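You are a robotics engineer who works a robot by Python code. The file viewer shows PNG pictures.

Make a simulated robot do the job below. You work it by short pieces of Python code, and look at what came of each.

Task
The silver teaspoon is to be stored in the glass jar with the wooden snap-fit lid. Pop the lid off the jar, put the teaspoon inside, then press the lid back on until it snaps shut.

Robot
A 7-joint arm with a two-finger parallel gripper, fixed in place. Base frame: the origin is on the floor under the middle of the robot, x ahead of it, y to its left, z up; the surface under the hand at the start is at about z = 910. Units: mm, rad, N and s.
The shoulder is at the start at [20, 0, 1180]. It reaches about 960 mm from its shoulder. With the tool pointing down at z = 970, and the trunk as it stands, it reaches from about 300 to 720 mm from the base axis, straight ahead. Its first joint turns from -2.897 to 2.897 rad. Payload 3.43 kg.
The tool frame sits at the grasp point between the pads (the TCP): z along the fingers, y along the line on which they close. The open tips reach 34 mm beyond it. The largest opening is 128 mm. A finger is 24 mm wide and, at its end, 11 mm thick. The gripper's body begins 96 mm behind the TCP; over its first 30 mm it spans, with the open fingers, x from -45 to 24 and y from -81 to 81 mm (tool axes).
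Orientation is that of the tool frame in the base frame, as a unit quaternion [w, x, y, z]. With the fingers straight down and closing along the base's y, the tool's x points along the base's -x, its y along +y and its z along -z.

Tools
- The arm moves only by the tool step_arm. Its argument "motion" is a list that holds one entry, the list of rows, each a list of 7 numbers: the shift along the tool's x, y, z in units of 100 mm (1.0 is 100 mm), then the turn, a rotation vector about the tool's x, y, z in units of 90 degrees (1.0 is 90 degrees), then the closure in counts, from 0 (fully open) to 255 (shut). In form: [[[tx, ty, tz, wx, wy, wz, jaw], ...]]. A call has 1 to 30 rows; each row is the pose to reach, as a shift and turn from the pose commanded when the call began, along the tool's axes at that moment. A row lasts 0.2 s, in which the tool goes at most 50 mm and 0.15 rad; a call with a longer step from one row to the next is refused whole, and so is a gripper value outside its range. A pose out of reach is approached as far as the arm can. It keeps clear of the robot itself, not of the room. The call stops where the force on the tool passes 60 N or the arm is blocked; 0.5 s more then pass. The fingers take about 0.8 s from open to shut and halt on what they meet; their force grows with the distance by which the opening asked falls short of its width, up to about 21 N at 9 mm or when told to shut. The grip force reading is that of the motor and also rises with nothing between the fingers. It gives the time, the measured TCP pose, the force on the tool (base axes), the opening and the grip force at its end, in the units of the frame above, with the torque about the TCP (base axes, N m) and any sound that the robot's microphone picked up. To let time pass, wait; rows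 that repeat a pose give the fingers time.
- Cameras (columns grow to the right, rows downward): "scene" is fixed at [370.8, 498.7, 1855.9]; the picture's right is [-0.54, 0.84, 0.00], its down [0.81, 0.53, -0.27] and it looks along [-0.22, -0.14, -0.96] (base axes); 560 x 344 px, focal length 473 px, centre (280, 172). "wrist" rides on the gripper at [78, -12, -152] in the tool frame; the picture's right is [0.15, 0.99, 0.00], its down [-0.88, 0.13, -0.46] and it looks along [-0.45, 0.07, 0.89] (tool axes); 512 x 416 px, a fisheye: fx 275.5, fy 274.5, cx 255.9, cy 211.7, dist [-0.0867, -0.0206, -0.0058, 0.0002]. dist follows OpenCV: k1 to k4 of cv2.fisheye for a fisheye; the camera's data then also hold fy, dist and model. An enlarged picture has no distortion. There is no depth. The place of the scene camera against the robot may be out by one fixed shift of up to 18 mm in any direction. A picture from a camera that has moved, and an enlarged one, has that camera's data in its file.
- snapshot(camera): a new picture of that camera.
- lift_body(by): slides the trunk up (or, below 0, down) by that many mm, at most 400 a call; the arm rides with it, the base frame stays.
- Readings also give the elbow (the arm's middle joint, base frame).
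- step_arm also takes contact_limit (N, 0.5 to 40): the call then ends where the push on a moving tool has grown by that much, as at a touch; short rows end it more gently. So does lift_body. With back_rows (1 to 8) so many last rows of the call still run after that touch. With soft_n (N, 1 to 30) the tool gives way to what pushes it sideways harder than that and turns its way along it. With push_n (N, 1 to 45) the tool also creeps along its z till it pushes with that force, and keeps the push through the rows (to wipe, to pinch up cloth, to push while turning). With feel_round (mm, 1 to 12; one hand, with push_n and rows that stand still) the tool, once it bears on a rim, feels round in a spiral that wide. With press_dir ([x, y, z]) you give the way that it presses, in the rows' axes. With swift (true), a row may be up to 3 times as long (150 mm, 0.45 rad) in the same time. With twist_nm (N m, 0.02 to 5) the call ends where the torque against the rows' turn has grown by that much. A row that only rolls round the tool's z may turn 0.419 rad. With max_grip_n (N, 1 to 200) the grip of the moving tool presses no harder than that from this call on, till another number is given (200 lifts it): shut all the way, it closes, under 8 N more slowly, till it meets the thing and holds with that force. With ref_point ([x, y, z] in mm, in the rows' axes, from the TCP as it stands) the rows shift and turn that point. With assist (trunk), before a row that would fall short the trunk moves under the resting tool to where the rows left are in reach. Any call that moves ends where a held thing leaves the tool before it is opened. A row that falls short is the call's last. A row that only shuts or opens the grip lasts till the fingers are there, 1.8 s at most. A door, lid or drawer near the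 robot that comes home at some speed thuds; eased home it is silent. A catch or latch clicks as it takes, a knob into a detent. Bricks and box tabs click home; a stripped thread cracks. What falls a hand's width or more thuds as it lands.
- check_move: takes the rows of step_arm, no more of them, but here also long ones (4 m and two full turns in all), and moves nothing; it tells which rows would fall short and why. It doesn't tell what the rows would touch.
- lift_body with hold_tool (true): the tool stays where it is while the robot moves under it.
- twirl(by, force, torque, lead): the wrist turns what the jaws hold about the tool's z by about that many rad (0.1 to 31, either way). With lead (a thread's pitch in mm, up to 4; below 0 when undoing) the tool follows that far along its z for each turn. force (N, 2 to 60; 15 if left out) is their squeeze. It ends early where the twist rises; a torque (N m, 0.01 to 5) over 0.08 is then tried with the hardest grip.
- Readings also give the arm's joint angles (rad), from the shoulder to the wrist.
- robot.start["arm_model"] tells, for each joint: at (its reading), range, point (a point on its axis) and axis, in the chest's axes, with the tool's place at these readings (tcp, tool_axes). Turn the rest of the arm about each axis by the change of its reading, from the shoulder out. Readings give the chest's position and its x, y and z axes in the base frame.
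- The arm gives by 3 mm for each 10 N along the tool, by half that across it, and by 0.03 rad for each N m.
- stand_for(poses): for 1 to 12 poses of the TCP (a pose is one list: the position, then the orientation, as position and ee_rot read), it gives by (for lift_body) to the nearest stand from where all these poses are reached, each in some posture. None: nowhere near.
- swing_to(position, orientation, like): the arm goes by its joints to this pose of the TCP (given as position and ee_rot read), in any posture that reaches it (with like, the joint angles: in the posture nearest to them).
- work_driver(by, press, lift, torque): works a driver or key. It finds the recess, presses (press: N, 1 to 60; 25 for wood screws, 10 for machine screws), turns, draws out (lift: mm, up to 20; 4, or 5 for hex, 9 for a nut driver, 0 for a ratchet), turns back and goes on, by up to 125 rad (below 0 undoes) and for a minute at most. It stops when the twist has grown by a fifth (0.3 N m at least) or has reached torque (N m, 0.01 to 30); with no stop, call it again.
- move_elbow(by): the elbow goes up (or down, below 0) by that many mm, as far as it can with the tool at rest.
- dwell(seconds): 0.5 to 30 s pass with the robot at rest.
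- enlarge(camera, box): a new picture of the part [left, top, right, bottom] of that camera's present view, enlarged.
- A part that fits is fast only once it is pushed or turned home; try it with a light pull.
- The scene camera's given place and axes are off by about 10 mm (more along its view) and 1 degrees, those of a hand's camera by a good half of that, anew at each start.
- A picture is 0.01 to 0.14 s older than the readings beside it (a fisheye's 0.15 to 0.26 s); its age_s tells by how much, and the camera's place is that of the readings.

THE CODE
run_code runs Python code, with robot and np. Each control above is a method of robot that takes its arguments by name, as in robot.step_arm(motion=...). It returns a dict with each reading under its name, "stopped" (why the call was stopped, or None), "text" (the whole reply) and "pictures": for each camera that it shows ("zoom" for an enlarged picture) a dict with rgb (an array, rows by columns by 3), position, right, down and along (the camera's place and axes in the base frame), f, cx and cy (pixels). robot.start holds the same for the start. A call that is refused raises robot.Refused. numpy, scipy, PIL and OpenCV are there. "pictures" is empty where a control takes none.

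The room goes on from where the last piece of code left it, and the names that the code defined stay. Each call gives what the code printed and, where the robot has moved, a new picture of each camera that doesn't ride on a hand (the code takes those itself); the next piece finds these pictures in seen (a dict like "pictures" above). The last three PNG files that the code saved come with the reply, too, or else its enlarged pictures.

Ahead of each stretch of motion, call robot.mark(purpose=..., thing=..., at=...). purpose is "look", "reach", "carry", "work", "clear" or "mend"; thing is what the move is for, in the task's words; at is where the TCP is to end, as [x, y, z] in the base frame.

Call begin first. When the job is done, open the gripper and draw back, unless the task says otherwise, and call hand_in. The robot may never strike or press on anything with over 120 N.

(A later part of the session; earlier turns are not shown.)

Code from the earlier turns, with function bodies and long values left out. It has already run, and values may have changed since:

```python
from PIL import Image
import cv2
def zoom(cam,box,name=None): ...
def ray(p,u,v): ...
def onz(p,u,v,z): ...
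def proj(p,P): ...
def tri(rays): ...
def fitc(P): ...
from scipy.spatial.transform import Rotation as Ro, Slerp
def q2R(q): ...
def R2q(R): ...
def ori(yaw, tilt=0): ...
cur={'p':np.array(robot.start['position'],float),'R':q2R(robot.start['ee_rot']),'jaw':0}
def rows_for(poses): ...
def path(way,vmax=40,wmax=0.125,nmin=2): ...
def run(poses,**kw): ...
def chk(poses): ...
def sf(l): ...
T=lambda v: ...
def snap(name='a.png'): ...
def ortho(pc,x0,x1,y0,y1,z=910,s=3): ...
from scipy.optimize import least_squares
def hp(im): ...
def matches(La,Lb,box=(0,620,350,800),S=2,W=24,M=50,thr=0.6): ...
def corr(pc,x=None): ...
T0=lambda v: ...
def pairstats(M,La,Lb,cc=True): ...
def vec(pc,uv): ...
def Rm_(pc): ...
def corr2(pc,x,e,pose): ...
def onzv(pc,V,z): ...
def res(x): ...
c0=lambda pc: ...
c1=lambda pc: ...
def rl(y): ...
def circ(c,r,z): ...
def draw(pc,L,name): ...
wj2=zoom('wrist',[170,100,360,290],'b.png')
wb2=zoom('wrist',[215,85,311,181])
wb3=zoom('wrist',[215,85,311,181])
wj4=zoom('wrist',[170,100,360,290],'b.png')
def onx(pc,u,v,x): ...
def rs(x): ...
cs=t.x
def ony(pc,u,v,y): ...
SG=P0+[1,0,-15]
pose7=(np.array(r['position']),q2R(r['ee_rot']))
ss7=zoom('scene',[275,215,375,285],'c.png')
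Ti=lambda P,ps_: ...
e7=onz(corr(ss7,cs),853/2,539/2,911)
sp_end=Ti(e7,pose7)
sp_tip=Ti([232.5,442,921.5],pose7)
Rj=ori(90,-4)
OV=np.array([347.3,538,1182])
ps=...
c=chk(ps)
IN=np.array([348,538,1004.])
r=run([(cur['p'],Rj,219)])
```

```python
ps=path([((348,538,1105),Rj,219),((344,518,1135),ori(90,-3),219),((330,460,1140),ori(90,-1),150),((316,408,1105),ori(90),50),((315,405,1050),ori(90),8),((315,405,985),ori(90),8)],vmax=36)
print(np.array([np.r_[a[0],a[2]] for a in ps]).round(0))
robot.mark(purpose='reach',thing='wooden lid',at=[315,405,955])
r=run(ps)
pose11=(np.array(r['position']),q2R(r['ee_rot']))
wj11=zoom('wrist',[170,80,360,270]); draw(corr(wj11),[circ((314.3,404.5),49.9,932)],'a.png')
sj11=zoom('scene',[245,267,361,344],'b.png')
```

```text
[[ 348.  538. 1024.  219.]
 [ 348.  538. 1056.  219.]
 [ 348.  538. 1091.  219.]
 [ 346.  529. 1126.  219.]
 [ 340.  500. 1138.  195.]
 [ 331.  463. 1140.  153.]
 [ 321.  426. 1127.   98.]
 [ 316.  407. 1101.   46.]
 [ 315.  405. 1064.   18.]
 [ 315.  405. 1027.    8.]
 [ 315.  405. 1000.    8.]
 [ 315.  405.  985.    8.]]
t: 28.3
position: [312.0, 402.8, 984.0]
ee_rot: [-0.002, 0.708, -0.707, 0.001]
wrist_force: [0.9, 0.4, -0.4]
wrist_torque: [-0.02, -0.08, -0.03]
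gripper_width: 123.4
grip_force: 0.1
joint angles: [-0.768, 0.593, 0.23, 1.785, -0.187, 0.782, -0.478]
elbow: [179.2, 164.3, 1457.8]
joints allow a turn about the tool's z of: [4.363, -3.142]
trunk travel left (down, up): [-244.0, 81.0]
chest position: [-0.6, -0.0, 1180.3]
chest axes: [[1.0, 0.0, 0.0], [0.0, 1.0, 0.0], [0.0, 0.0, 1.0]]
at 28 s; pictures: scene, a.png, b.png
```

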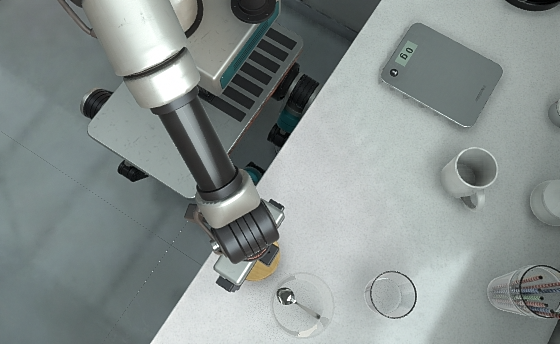

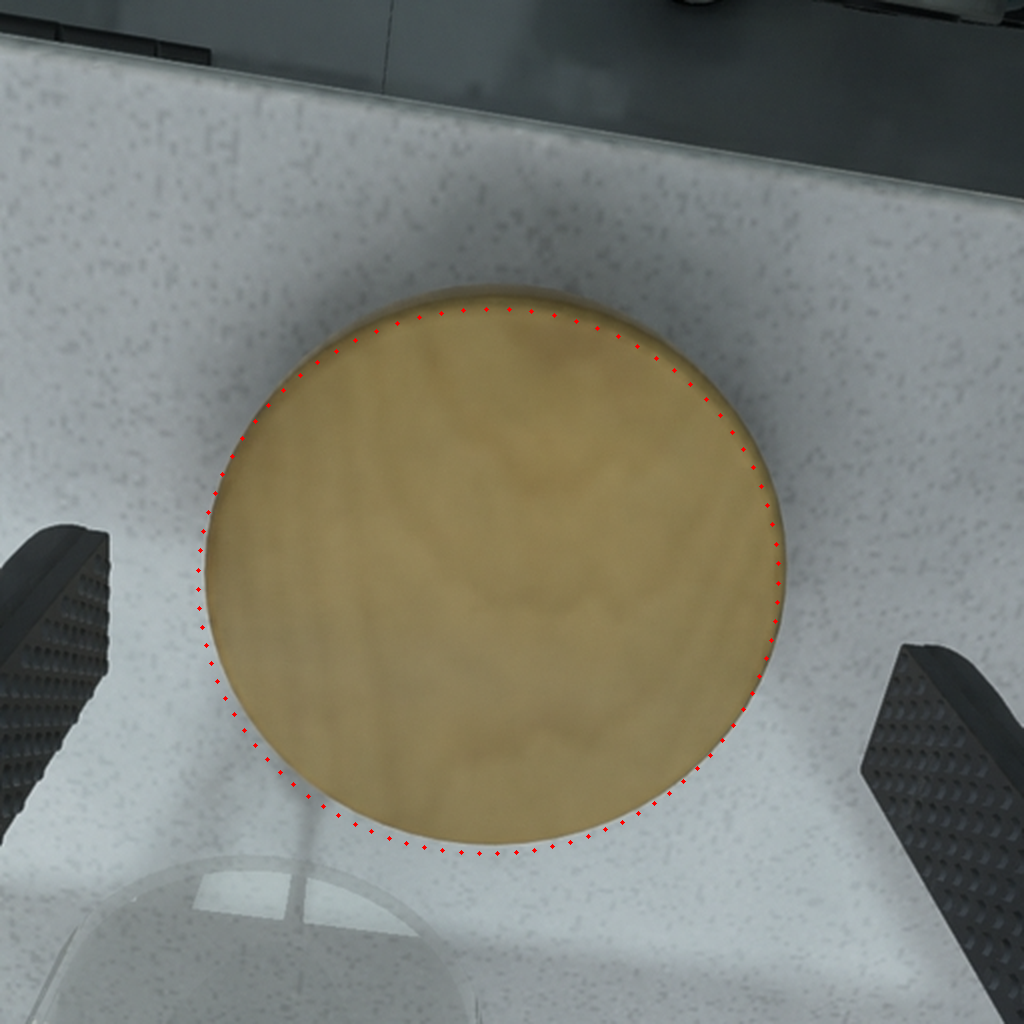

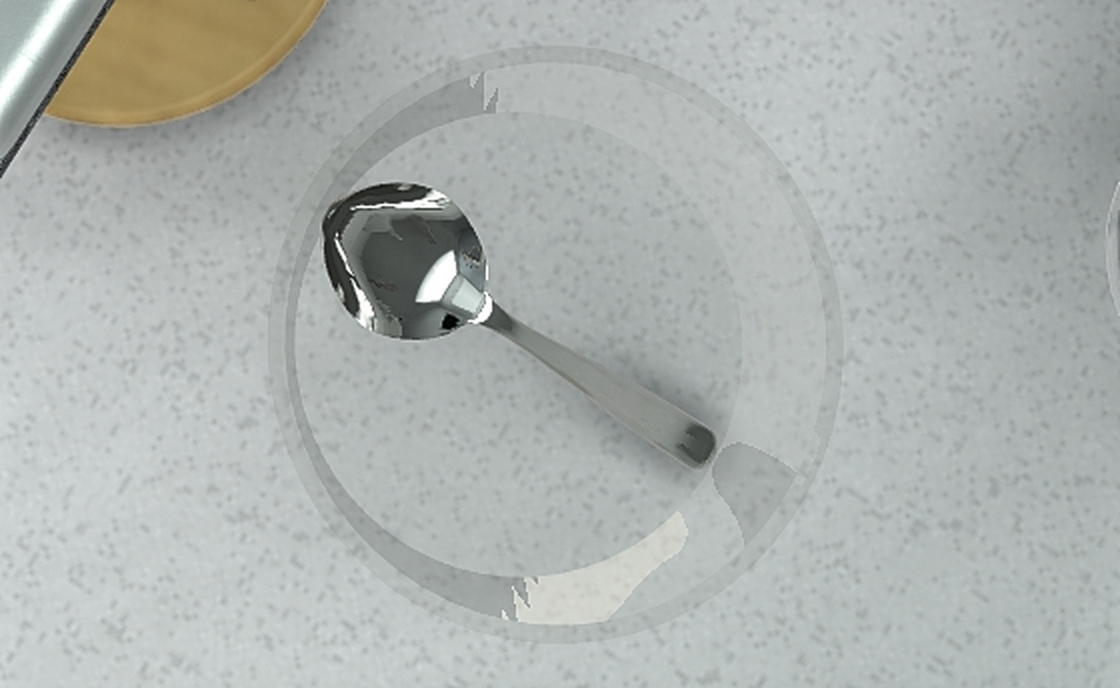

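```python
LG=np.array([315.8,405.3,955.3])
robot.mark(purpose='reach',thing='wooden lid',at=LG.tolist())
r=run(path([(LG,ori(90),20)],vmax=15)+[(LG,ori(90),255)])
pose12=(np.array(r['position']),q2R(r['ee_rot']))
wj12=zoom('wrist',[170,100,360,290],'a.png')
def lidmask(z):
    a=z['rgb'].astype(float); m=((a[...,0]-a[...,2])/(a.sum(2)+1)>0.05).astype(np.uint8)
    m=cv2.morphologyEx(m,cv2.MORPH_OPEN,np.ones((7,7)))
    c=max(cv2.findContours(m,cv2.RETR_EXTERNAL,cv2.CHAIN_APPROX_NONE)[0],key=len); return cv2.fitEllipse(c)
for z in (wj2,wj4,wj12): print(lidmask(z))
```

```text
t: 30.2
position: [312.9, 405.4, 955.4]
ee_rot: [-0.002, 0.708, -0.707, 0.001]
wrist_force: [-0.4, 0.3, 0.6]
wrist_torque: [0.0, 0.02, 0.01]
gripper_width: 98.7
grip_force: 20.9
joint angles: [-0.777, 0.649, 0.218, 1.789, -0.202, 0.724, -0.466]
elbow: [191.1, 179.8, 1446.8]
joints allow a turn about the tool's z of: [4.363, -3.142]
trunk travel left (down, up): [-244.0, 81.0]
chest position: [-0.6, -0.0, 1180.3]
chest axes: [[1.0, 0.0, 0.0], [0.0, 1.0, 0.0], [0.0, 0.0, 1.0]]
((253.97320556640625, 254.5722198486328), (322.6204833984375, 343.02813720703125), 85.32066345214844)
((254.02081298828125, 254.14328002929688), (322.5139465332031, 343.34381103515625), 84.8996810913086)
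((254.4375, 251.91282653808594), (322.477294921875, 342.747314453125), 85.1810302734375)
at 30 s; pictures: scene, a.png
```

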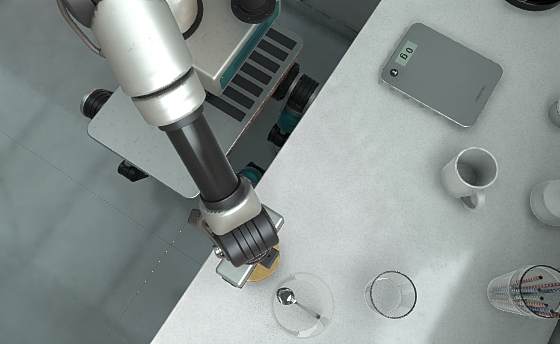

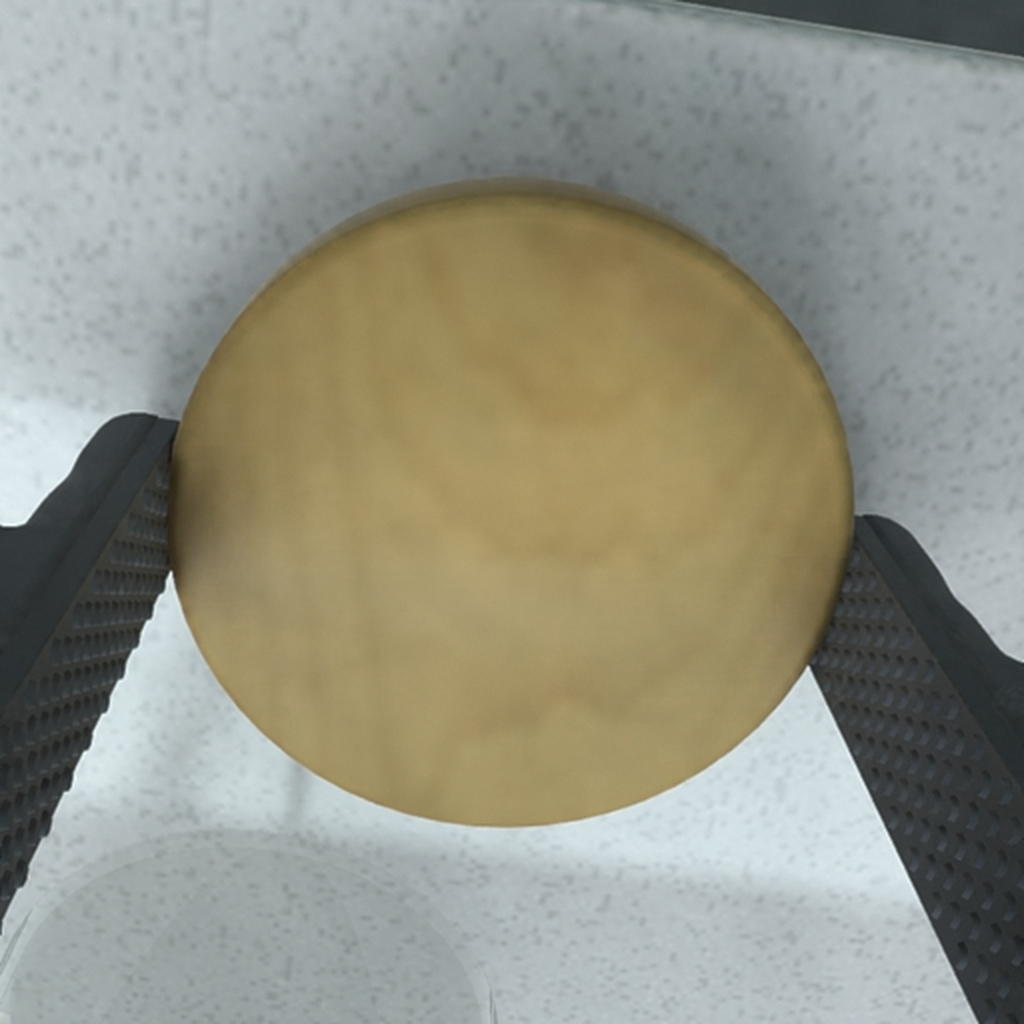

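```python
H=np.array([348,526.8,1122])
ps=path([((316,405,1060),ori(90),255),((318,412,1128),ori(90),255),((333,470,1148),ori(90),255),((346,521,1142),ori(90),255),(H,ori(90),255)],vmax=34)
print(np.array([a[0] for a in ps]).round(0))
robot.mark(purpose='carry',thing='wooden lid',at=H.tolist())
r=run(ps)
pose13=(np.array(r['position']),q2R(r['ee_rot']))
wj13=zoom('wrist',[170,100,360,290],'a.png'); wb13=zoom('wrist',[215,85,311,181],'b.png'); print(lidmask(wj13))
def enh(z):
    g=cv2.cvtColor(z['rgb'],cv2.COLOR_RGB2GRAY).astype(float); m=np.median(g[:100]); return np.clip((g/m-0.75)*700,0,255).astype(np.uint8)[110:390]
Image.fromarray(np.vstack([enh(wb3),enh(wb13)])).resize((1024,1120),Image.LANCZOS).save('c.png')
```

```text
[[ 316.  405.  972.]
 [ 316.  405.  999.]
 [ 316.  405. 1032.]
 [ 316.  405. 1065.]
 [ 317.  407. 1102.]
 [ 318.  412. 1129.]
 [ 325.  438. 1143.]
 [ 334.  474. 1148.]
 [ 343.  509. 1145.]
 [ 347.  524. 1137.]
 [ 348.  527. 1122.]]
t: 32.9
position: [346.4, 527.4, 1121.6]
ee_rot: [-0.002, 0.708, -0.707, 0.001]
wrist_force: [1.0, 0.1, 0.3]
wrist_torque: [-0.02, 0.03, -0.01]
gripper_width: 98.7
grip_force: 21.0
joint angles: [-0.873, 0.757, 0.276, 1.066, -0.197, 1.342, -0.449]
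elbow: [187.4, 216.9, 1415.9]
joints allow a turn about the tool's z of: [3.84, -2.793]
trunk travel left (down, up): [-244.0, 81.0]
chest position: [-0.6, -0.0, 1180.3]
chest axes: [[1.0, 0.0, 0.0], [0.0, 1.0, 0.0], [0.0, 0.0, 1.0]]
((254.38043212890625, 252.42996215820312), (322.77984619140625, 342.407470703125), 85.5464096069336)
at 33 s; pictures: scene, a.png, b.png, c.png
```

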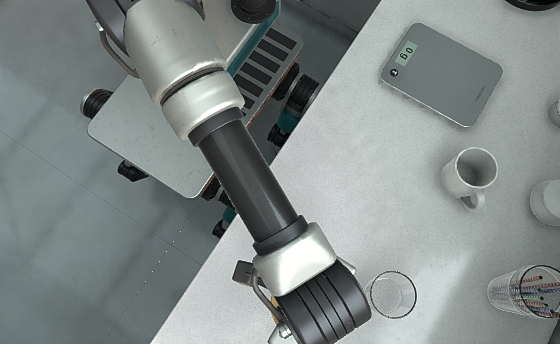

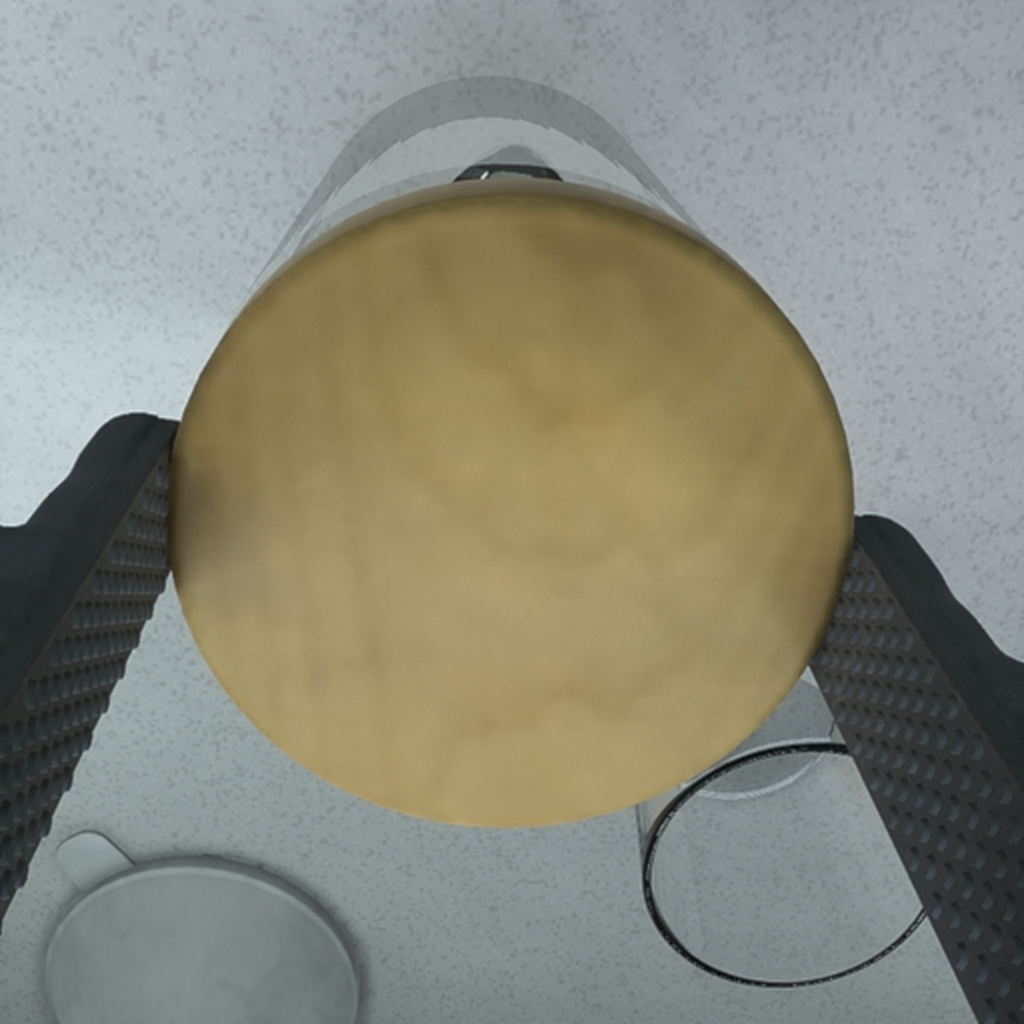

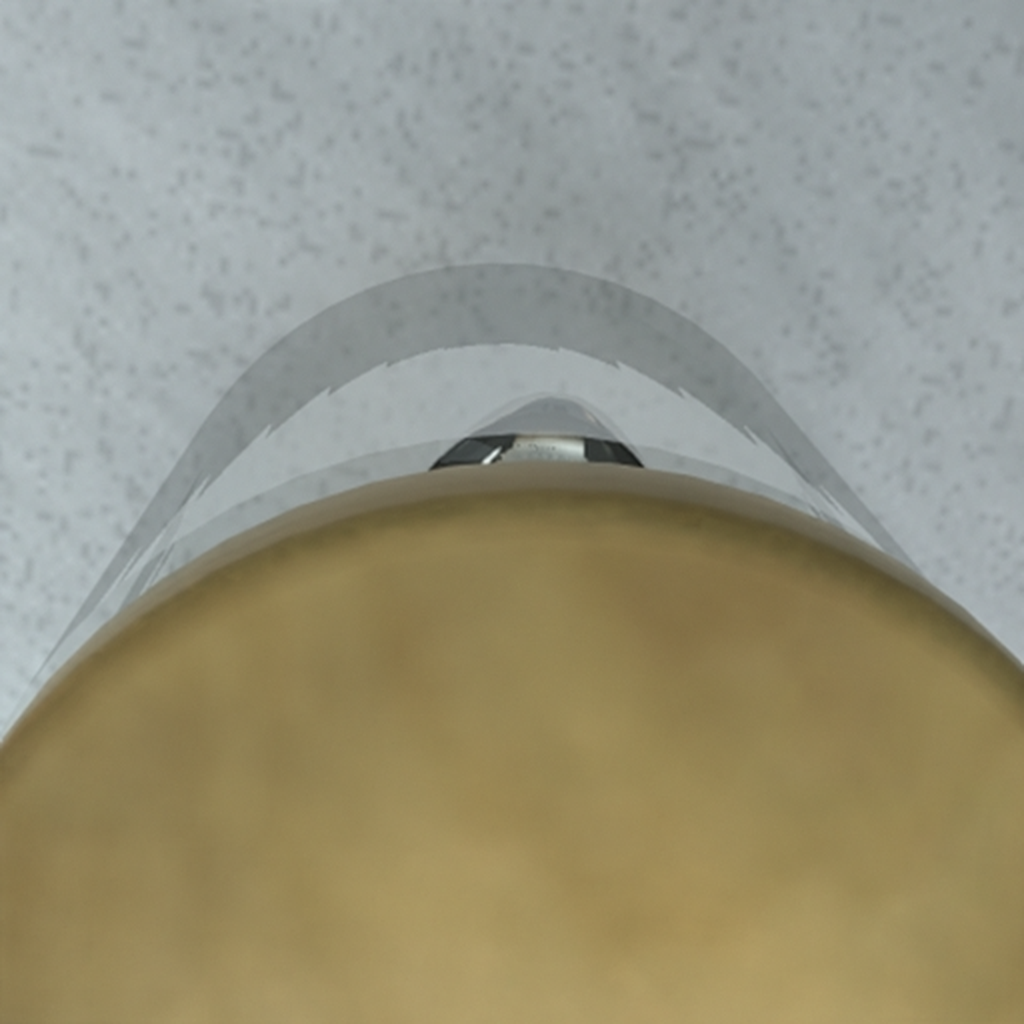

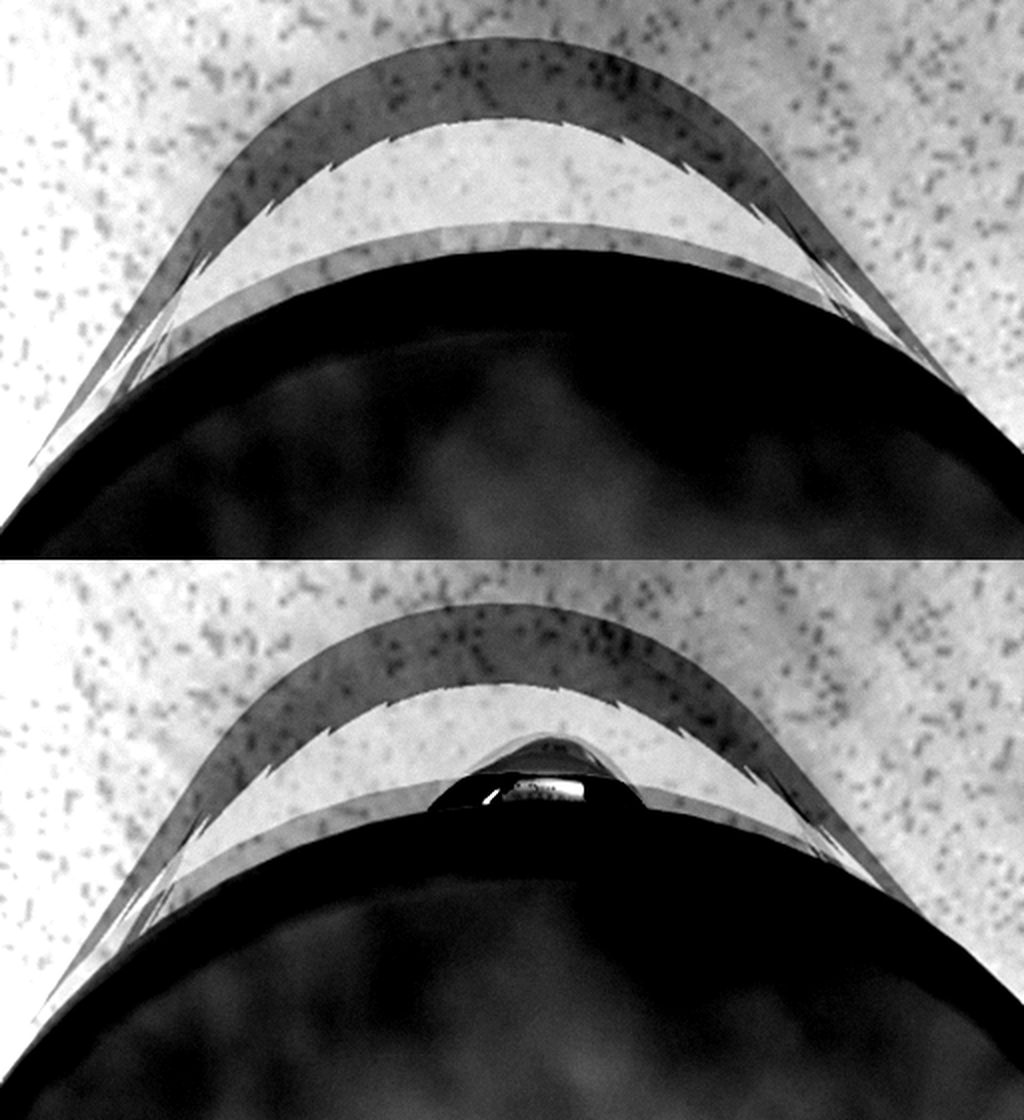

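```python
from scipy.ndimage import map_coordinates, gaussian_filter
def edgefit(z,zz,r,c0_,span,skip=None,win=1.2):
    W=corr(z); g=gaussian_filter(cv2.cvtColor(z['rgb'],cv2.COLOR_RGB2GRAY).astype(float),0.8); pts=[]
    rr=np.arange(r-win,r+win,0.03)
    for a in np.radians(np.arange(-90-span,-90+span,1.0)):
        if skip and abs(np.degrees(a)+90-skip[0])<skip[1]: continue
        P=np.c_[c0_[0]+rr*np.cos(a),c0_[1]+rr*np.sin(a),np.full(len(rr),zz)]; uv=proj(W,P)-.5
        v=map_coordinates(g,[uv[:,1],uv[:,0]],order=3); d=np.gradient(v)
        if skip: d[(v<0.86*v[-1])|(d>0.9)]=0; d[:max(0,np.argmax(v>0.86*v[-1]))+8]=0
        pts.append(P[np.argmax(d)])
    pts=np.array(pts); t=least_squares(lambda c:np.linalg.norm(pts[:,:2]-c,axis=1)-r,c0_,loss='cauchy',f_scale=.05); return t.x.round(2),np.median(abs(t.fun)).round(3),pts
a=edgefit(wb13,1071,49.9,[346.6,525],36,skip=(3,16)); b=edgefit(wb13,1083.6,49.9,[346,525],45,win=2); print(a[:2],b[:2])
draw(corr(wb13),[a[2],b[2]],'a.png')
```

```text
(array([347.56, 525.82]), np.float64(0.113)) (array([345.99, 523.38]), np.float64(0.066))
at 33 s; pictures: a.png
```

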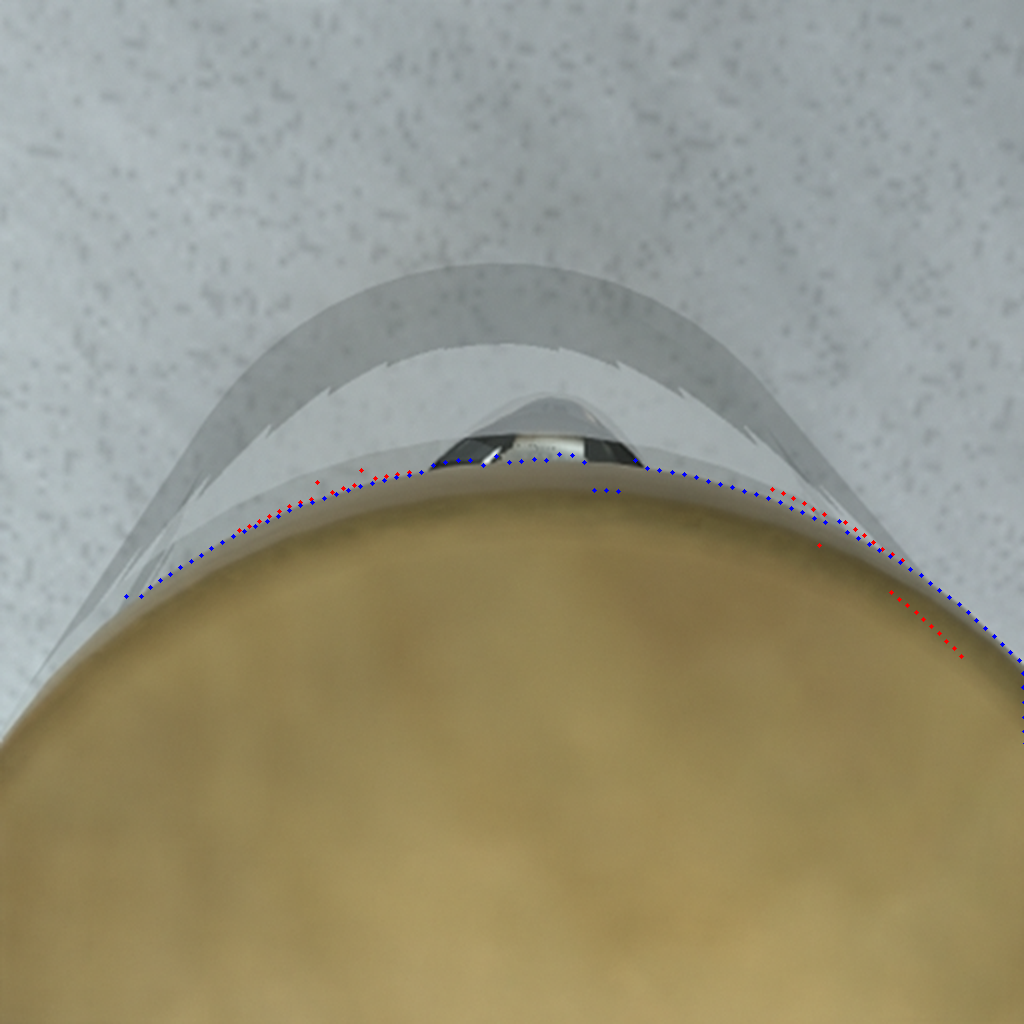

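```python
a=edgefit(wb13,1071,49.9,[346.8,523.4],33,skip=(3,14),win=.9); print(a[:2],b[:2])
pts=np.array([onz(corr(wb13),u/2,v/2,1071) for u,v in [(200,528),(300,478),(400,449),(450,441),(650,446),(750,473)]])
print(least_squares(lambda c:np.linalg.norm(pts[:,:2]-c,axis=1)-49.9,[346,524]).x)
draw(corr(wb13),[a[2],b[2]],'a.png')
```

```text
(array([346.82, 523.55]), np.float64(0.118)) (array([345.99, 523.38]), np.float64(0.066))
[346.73983276 523.50891188]
at 33 s; pictures: a.png
```

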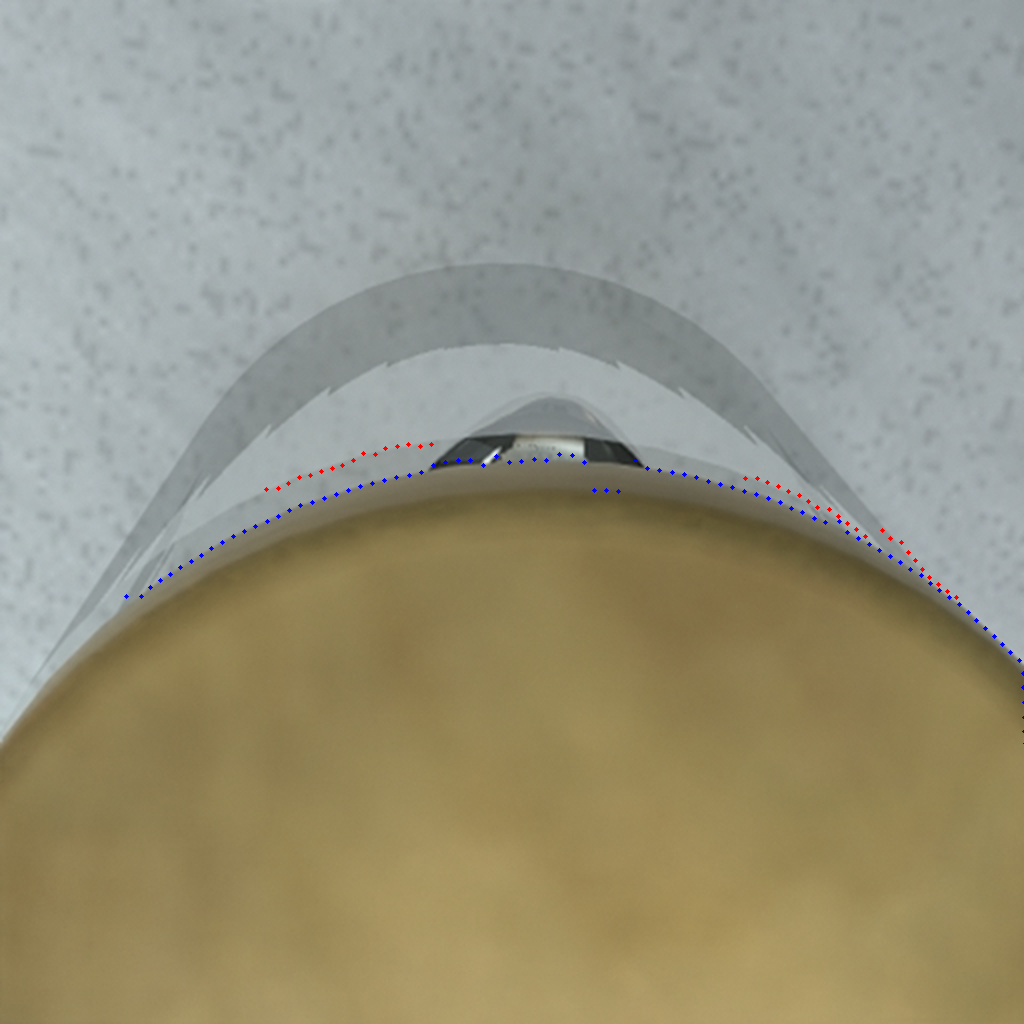

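```python
robot.mark(purpose='work',thing='wooden lid',at=[348.6,526.9,1108])
r=run([((348.6,526.9,z),ori(90),255) for z in np.arange(1120,1103,-2)],contact_limit=16)
wj14=zoom('wrist',[170,100,360,290],'a.png'); wb14=zoom('wrist',[215,85,311,181],'b.png'); print(lidmask(wj14))
```

```text
t: 35.1
position: [346.4, 525.2, 1110.7]
ee_rot: [0.002, -0.707, 0.707, -0.001]
wrist_force: [-0.2, 0.0, 10.1]
wrist_torque: [-0.11, 0.1, 0.02]
gripper_width: 98.7
grip_force: 20.8
joint angles: [-0.871, 0.766, 0.276, 1.086, -0.199, 1.312, -0.447]
elbow: [189.6, 213.4, 1416.4]
joints allow a turn about the tool's z of: [3.84, -2.793]
trunk travel left (down, up): [-244.0, 81.0]
chest position: [-0.9, -0.5, 1180.5]
chest axes: [[1.0, 0.0, 0.0003], [0.0, 1.0, 0.0006], [-0.0003, -0.0006, 1.0]]
heard: snap
((254.35800170898438, 252.36679077148438), (322.73309326171875, 342.4875183105469), 85.57524871826172)
at 35 s; pictures: scene, a.png, b.png
```

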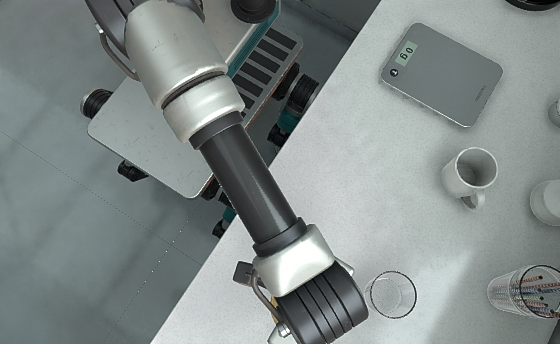

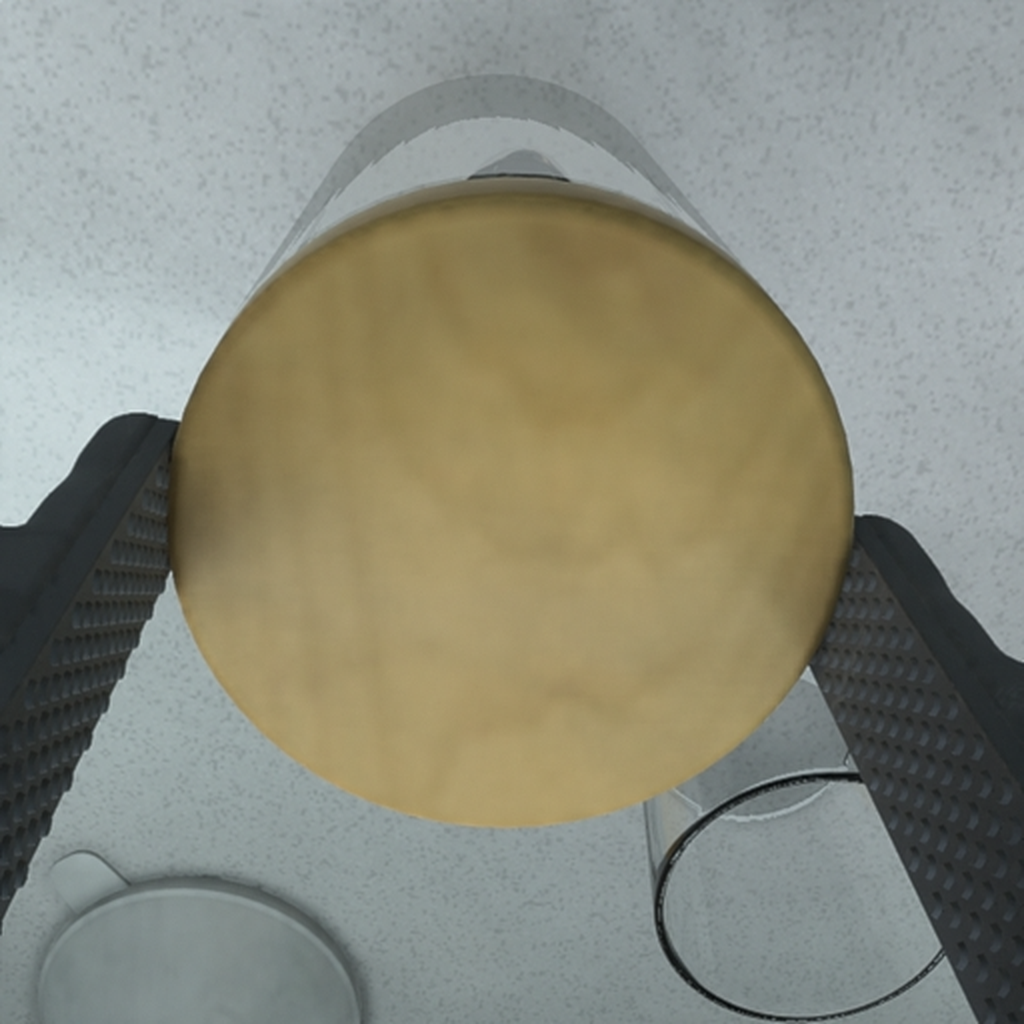

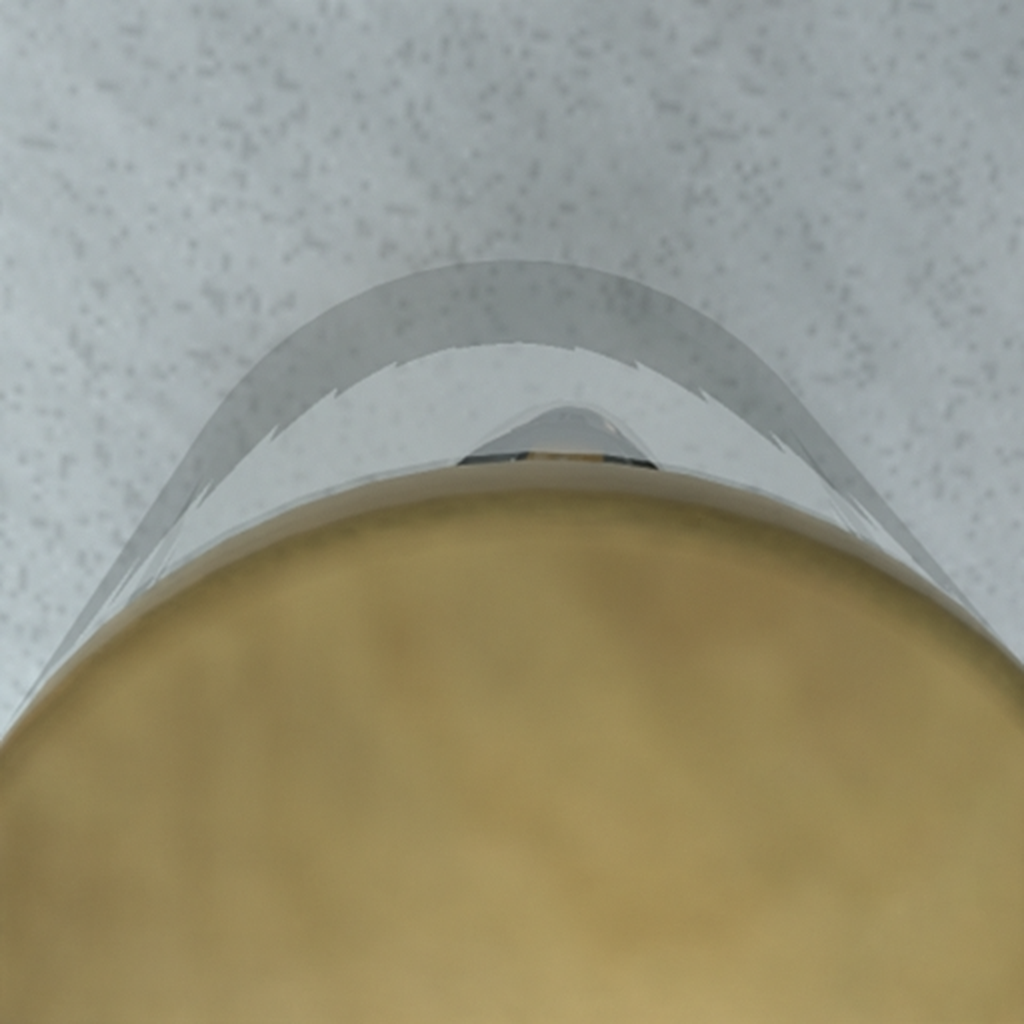

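```python
def relpose(As,Bs):
    Mm=matches([corr(z) for z in As],[corr(z) for z in Bs],box=(120,580,380,1000),M=20,thr=.6)
    PW=np.array([onz(m[0],*m[1],909) for m in Mm]); VS=np.array([vec(m[2],m[3]) for m in Mm]); B=corr(Bs[0])
    t=least_squares(lambda x:(onzv(corr(B,x),VS,909)-PW)[:,:2].ravel(),np.zeros(6),loss='cauchy',f_scale=.1,x_scale=[1,1,1,.002,.002,.002])
    return t.x,len(Mm),np.median(abs(t.fun))
x,n,e=relpose([wj2,wb2],[wj14,wb14]); print(x.round(4),n,e)
A=corr(wj2); B=corr(corr(wj14),x)
loc=Rm_(A).T@(np.array([347,525.5,1080])-A['position']); print('lid point moved by',B['position']+Rm_(B)@loc-[347,525.5,1080], Ro.from_matrix(Rm_(B)@Rm_(A).T).as_rotvec())
```

```text
[-0.3267  0.3825 -1.0685 -0.0003 -0.001  -0.003 ] 75 0.06326400677160393
lid point moved by [-0.05836044  0.33370463  1.36842212] [-0.00021941 -0.00331698 -0.00002546]
at 35 s; pictures: none, as the robot has not moved
```

```python
robot.mark(purpose='work',thing='wooden lid',at=[347,526,1109])
r=run([((348.6,526.9,z),ori(90),255) for z in (1102,1100,1098.5)],contact_limit=12)
wj15=zoom('wrist',[170,100,360,290],'a.png'); wb15=zoom('wrist',[215,85,311,181],'b.png'); print(lidmask(wj15))
x,n,e=relpose([wj2,wb2],[wj15,wb15]); B=corr(corr(wj15),x); print(n,e,'lid point moved by',B['position']+Rm_(B)@loc-[347,525.5,1080], Ro.from_matrix(Rm_(B)@Rm_(A).T).as_rotvec())
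```

```text
t: 36.1
position: [345.3, 526.6, 1106.8]
ee_rot: [0.004, -0.706, 0.708, 0.0]
wrist_force: [-0.6, -0.9, 13.7]
wrist_torque: [-0.07, 0.03, -0.06]
gripper_width: 99.0
grip_force: 20.9
joint angles: [-0.871, 0.766, 0.274, 1.094, -0.199, 1.3, -0.443]
elbow: [189.6, 213.4, 1416.4]
joints allow a turn about the tool's z of: [3.84, -2.793]
trunk travel left (down, up): [-244.0, 81.0]
chest position: [-0.3, -0.8, 1180.2]
chest axes: [[1.0, 0.0, 0.0006], [0.0, 1.0, 0.0009], [-0.0006, -0.0009, 1.0]]
((254.60305786132812, 253.1729736328125), (323.6897888183594, 344.0753479003906), 86.38096618652344)
83 0.07679147676290654 lid point moved by [ 0.14374813  0.25601299 -0.49929492] [ 0.00236897 -0.00487586 -0.00175498]
at 36 s; pictures: scene, a.png, b.png
```

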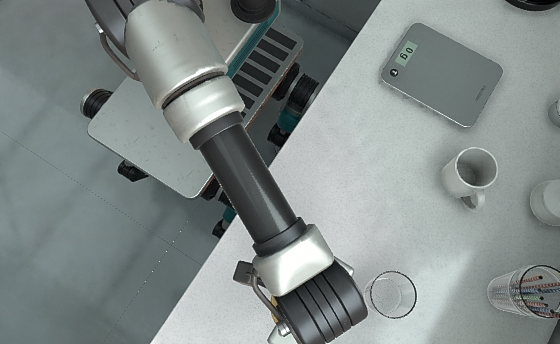

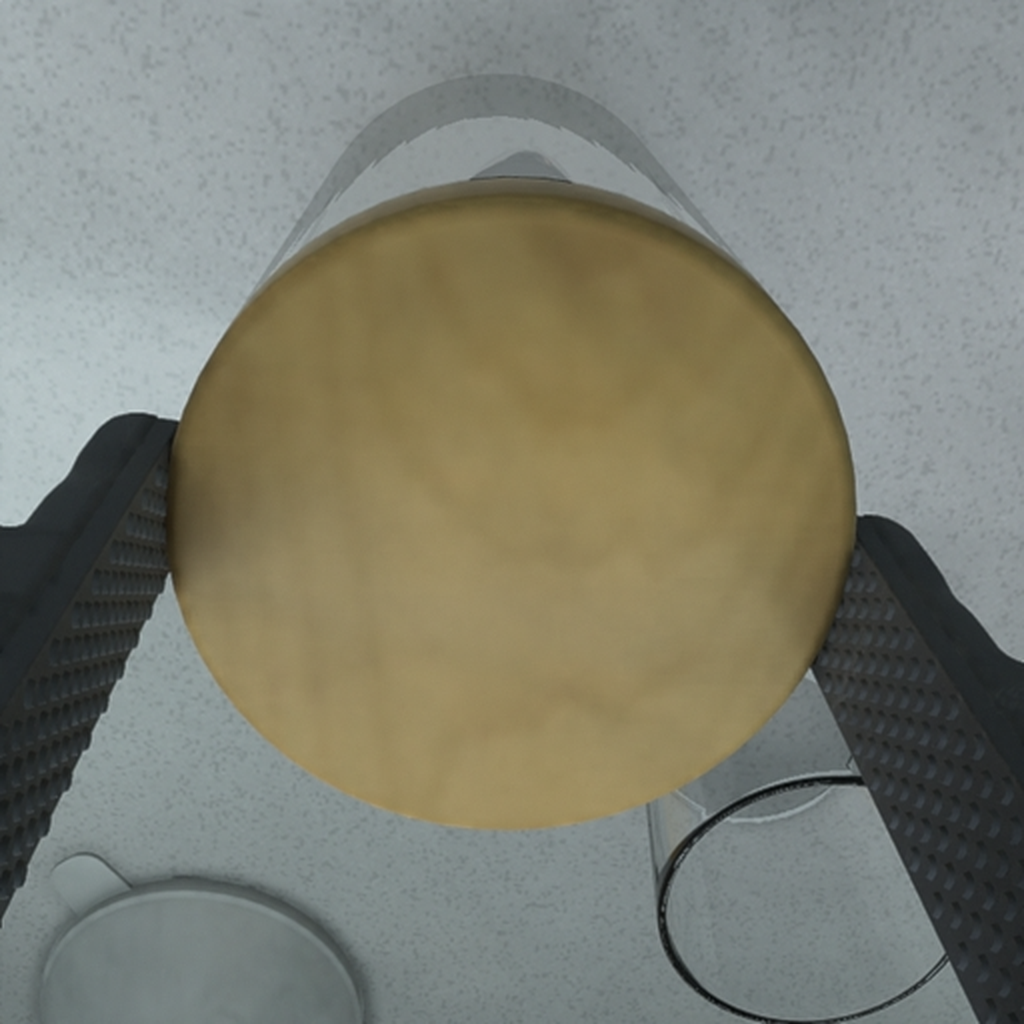

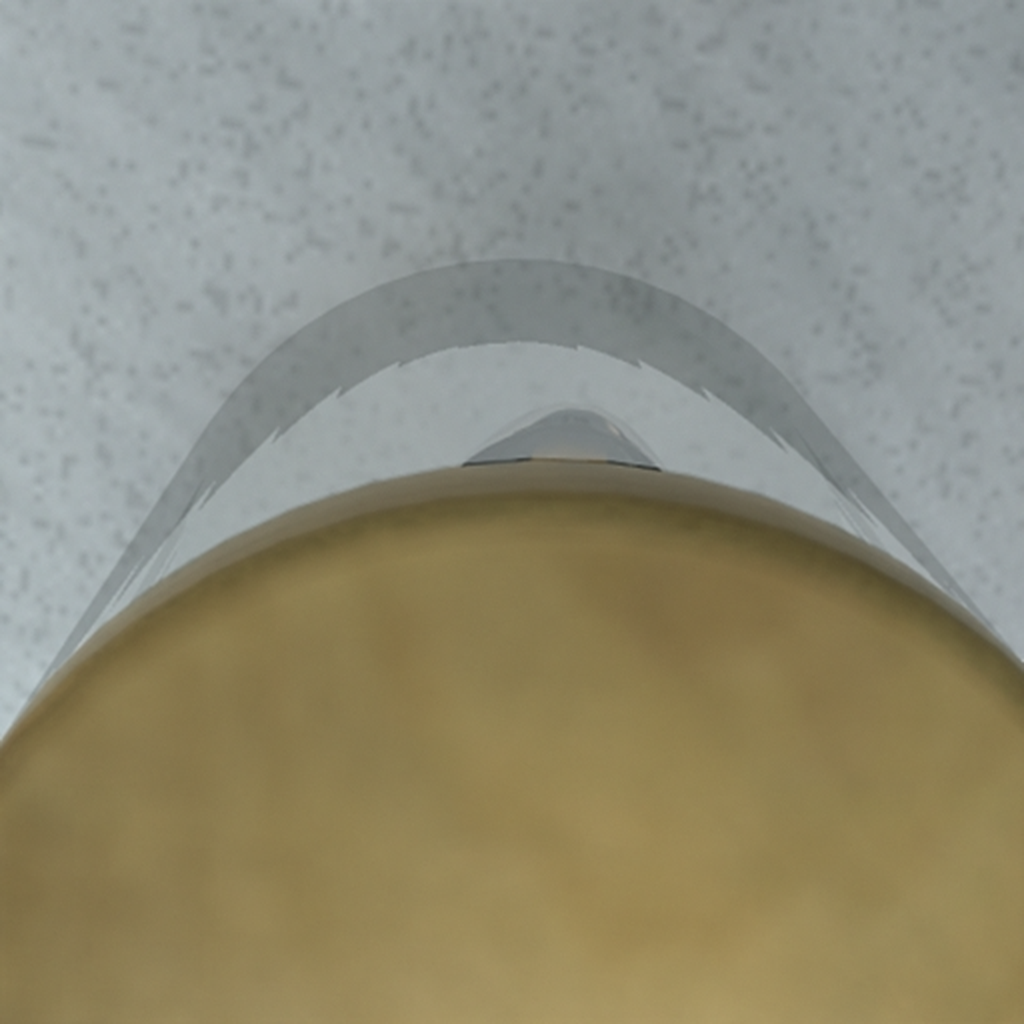

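```python
robot.mark(purpose='work',thing='wooden lid',at=[347,526,1109])
r=run([((348.6,526.9,z),ori(90),255) for z in (1102,1105,1107.5,1109,1109,1109,1109)])
wj16=zoom('wrist',[170,100,360,290]); wb16=zoom('wrist',[215,85,311,181],'b.png'); print(lidmask(wj16))
x,n,e=relpose([wj2,wb2],[wj16,wb16]); B=corr(corr(wj16),x); print(n,e,'lid point moved by',B['position']+Rm_(B)@loc-[347,525.5,1080], Ro.from_matrix(Rm_(B)@Rm_(A).T).as_rotvec())
```

```text
t: 37.5
position: [346.7, 526.2, 1109.3]
ee_rot: [-0.001, 0.708, -0.707, 0.001]
wrist_force: [-0.2, -0.4, 0.0]
mean force: [-0.37, -0.32, -1.65]
wrist_torque: [0.02, 0.0, -0.02]
gripper_width: 98.7
grip_force: 20.7
joint angles: [-0.871, 0.766, 0.276, 1.087, -0.199, 1.312, -0.447]
elbow: [189.6, 213.4, 1416.4]
joints allow a turn about the tool's z of: [3.84, -2.793]
trunk travel left (down, up): [-244.0, 81.0]
chest position: [0.4, 0.1, 1180.3]
chest axes: [[1.0, 0.0, -0.0001], [0.0, 1.0, -0.0001], [0.0001, 0.0001, 1.0]]
heard: pop
((254.77066040039062, 255.5535888671875), (326.6444091796875, 347.6587829589844), 86.19770812988281)
66 0.039012304895351235 lid point moved by [ 0.21717894  0.31637853 -0.25617919] [-0.00051831 -0.00196878  0.00037515]
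at 38 s; pictures: scene, b.png
```

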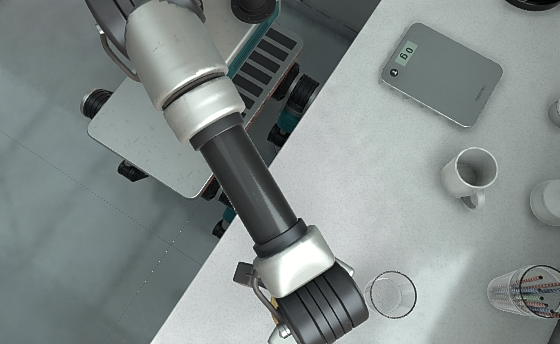

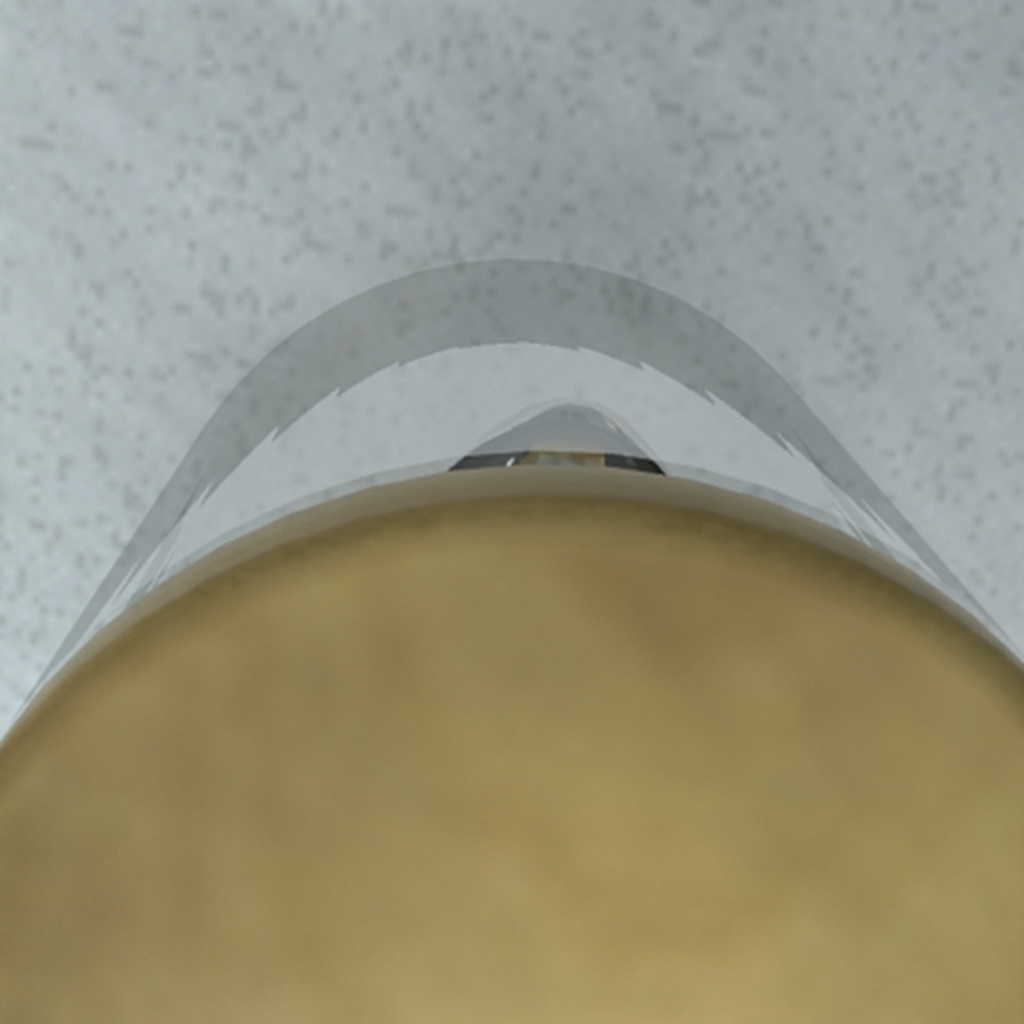

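```python
robot.mark(purpose='mend',thing='wooden lid',at=[347,526,1119])
r=run([((348.6,526.9,z),ori(90),255) for z in (1114,1119)])
wj17=zoom('wrist',[170,100,360,290]); print(lidmask(wj17))
robot.mark(purpose='work',thing='wooden lid',at=[347,526,1106])
r=run([((348.6,526.7,z),ori(90),255) for z in np.arange(1117,1098,-2)],contact_limit=16)
wj18=zoom('wrist',[170,100,360,290],'a.png'); wb18=zoom('wrist',[215,85,311,181],'b.png'); print(lidmask(wj18))
```

```text
t: 38.3
position: [346.7, 525.1, 1119.5]
ee_rot: [-0.001, 0.708, -0.707, 0.0]
wrist_force: [-0.4, 0.0, -0.6]
wrist_torque: [0.02, -0.01, -0.01]
gripper_width: 98.7
grip_force: 21.2
joint angles: [-0.871, 0.759, 0.278, 1.073, -0.197, 1.333, -0.449]
elbow: [188.0, 213.7, 1419.0]
joints allow a turn about the tool's z of: [3.84, -2.793]
trunk travel left (down, up): [-244.0, 81.0]
chest position: [0.3, -0.0, 1180.2]
chest axes: [[1.0, 0.0, 0.0], [0.0, 1.0, 0.0], [0.0, 0.0, 1.0]]
((254.78436279296875, 255.5618133544922), (326.6191101074219, 347.7248840332031), 86.19609832763672)
t: 41.2
position: [347.9, 526.3, 1109.0]
ee_rot: [-0.001, 0.708, -0.707, 0.0]
wrist_force: [0.1, -1.3, 2.9]
wrist_torque: [0.06, 0.01, 0.02]
gripper_width: 98.7
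grip_force: 20.9
joint angles: [-0.871, 0.768, 0.276, 1.087, -0.199, 1.311, -0.447]
elbow: [192.8, 215.5, 1414.1]
joints allow a turn about the tool's z of: [3.84, -2.793]
trunk travel left (down, up): [-244.0, 80.0]
chest position: [0.1, -0.3, 1180.1]
chest axes: [[1.0, 0.0, 0.0002], [0.0, 1.0, 0.0003], [-0.0002, -0.0003, 1.0]]
stopped in row 10: the force on the tool changed by as much as was asked; the commanded pose now lies on the row's line, as far along as the tool got
((254.7172088623047, 255.2939453125), (326.3051452636719, 347.585693359375), 86.05747985839844)
at 41 s; pictures: scene, a.png, b.png
```

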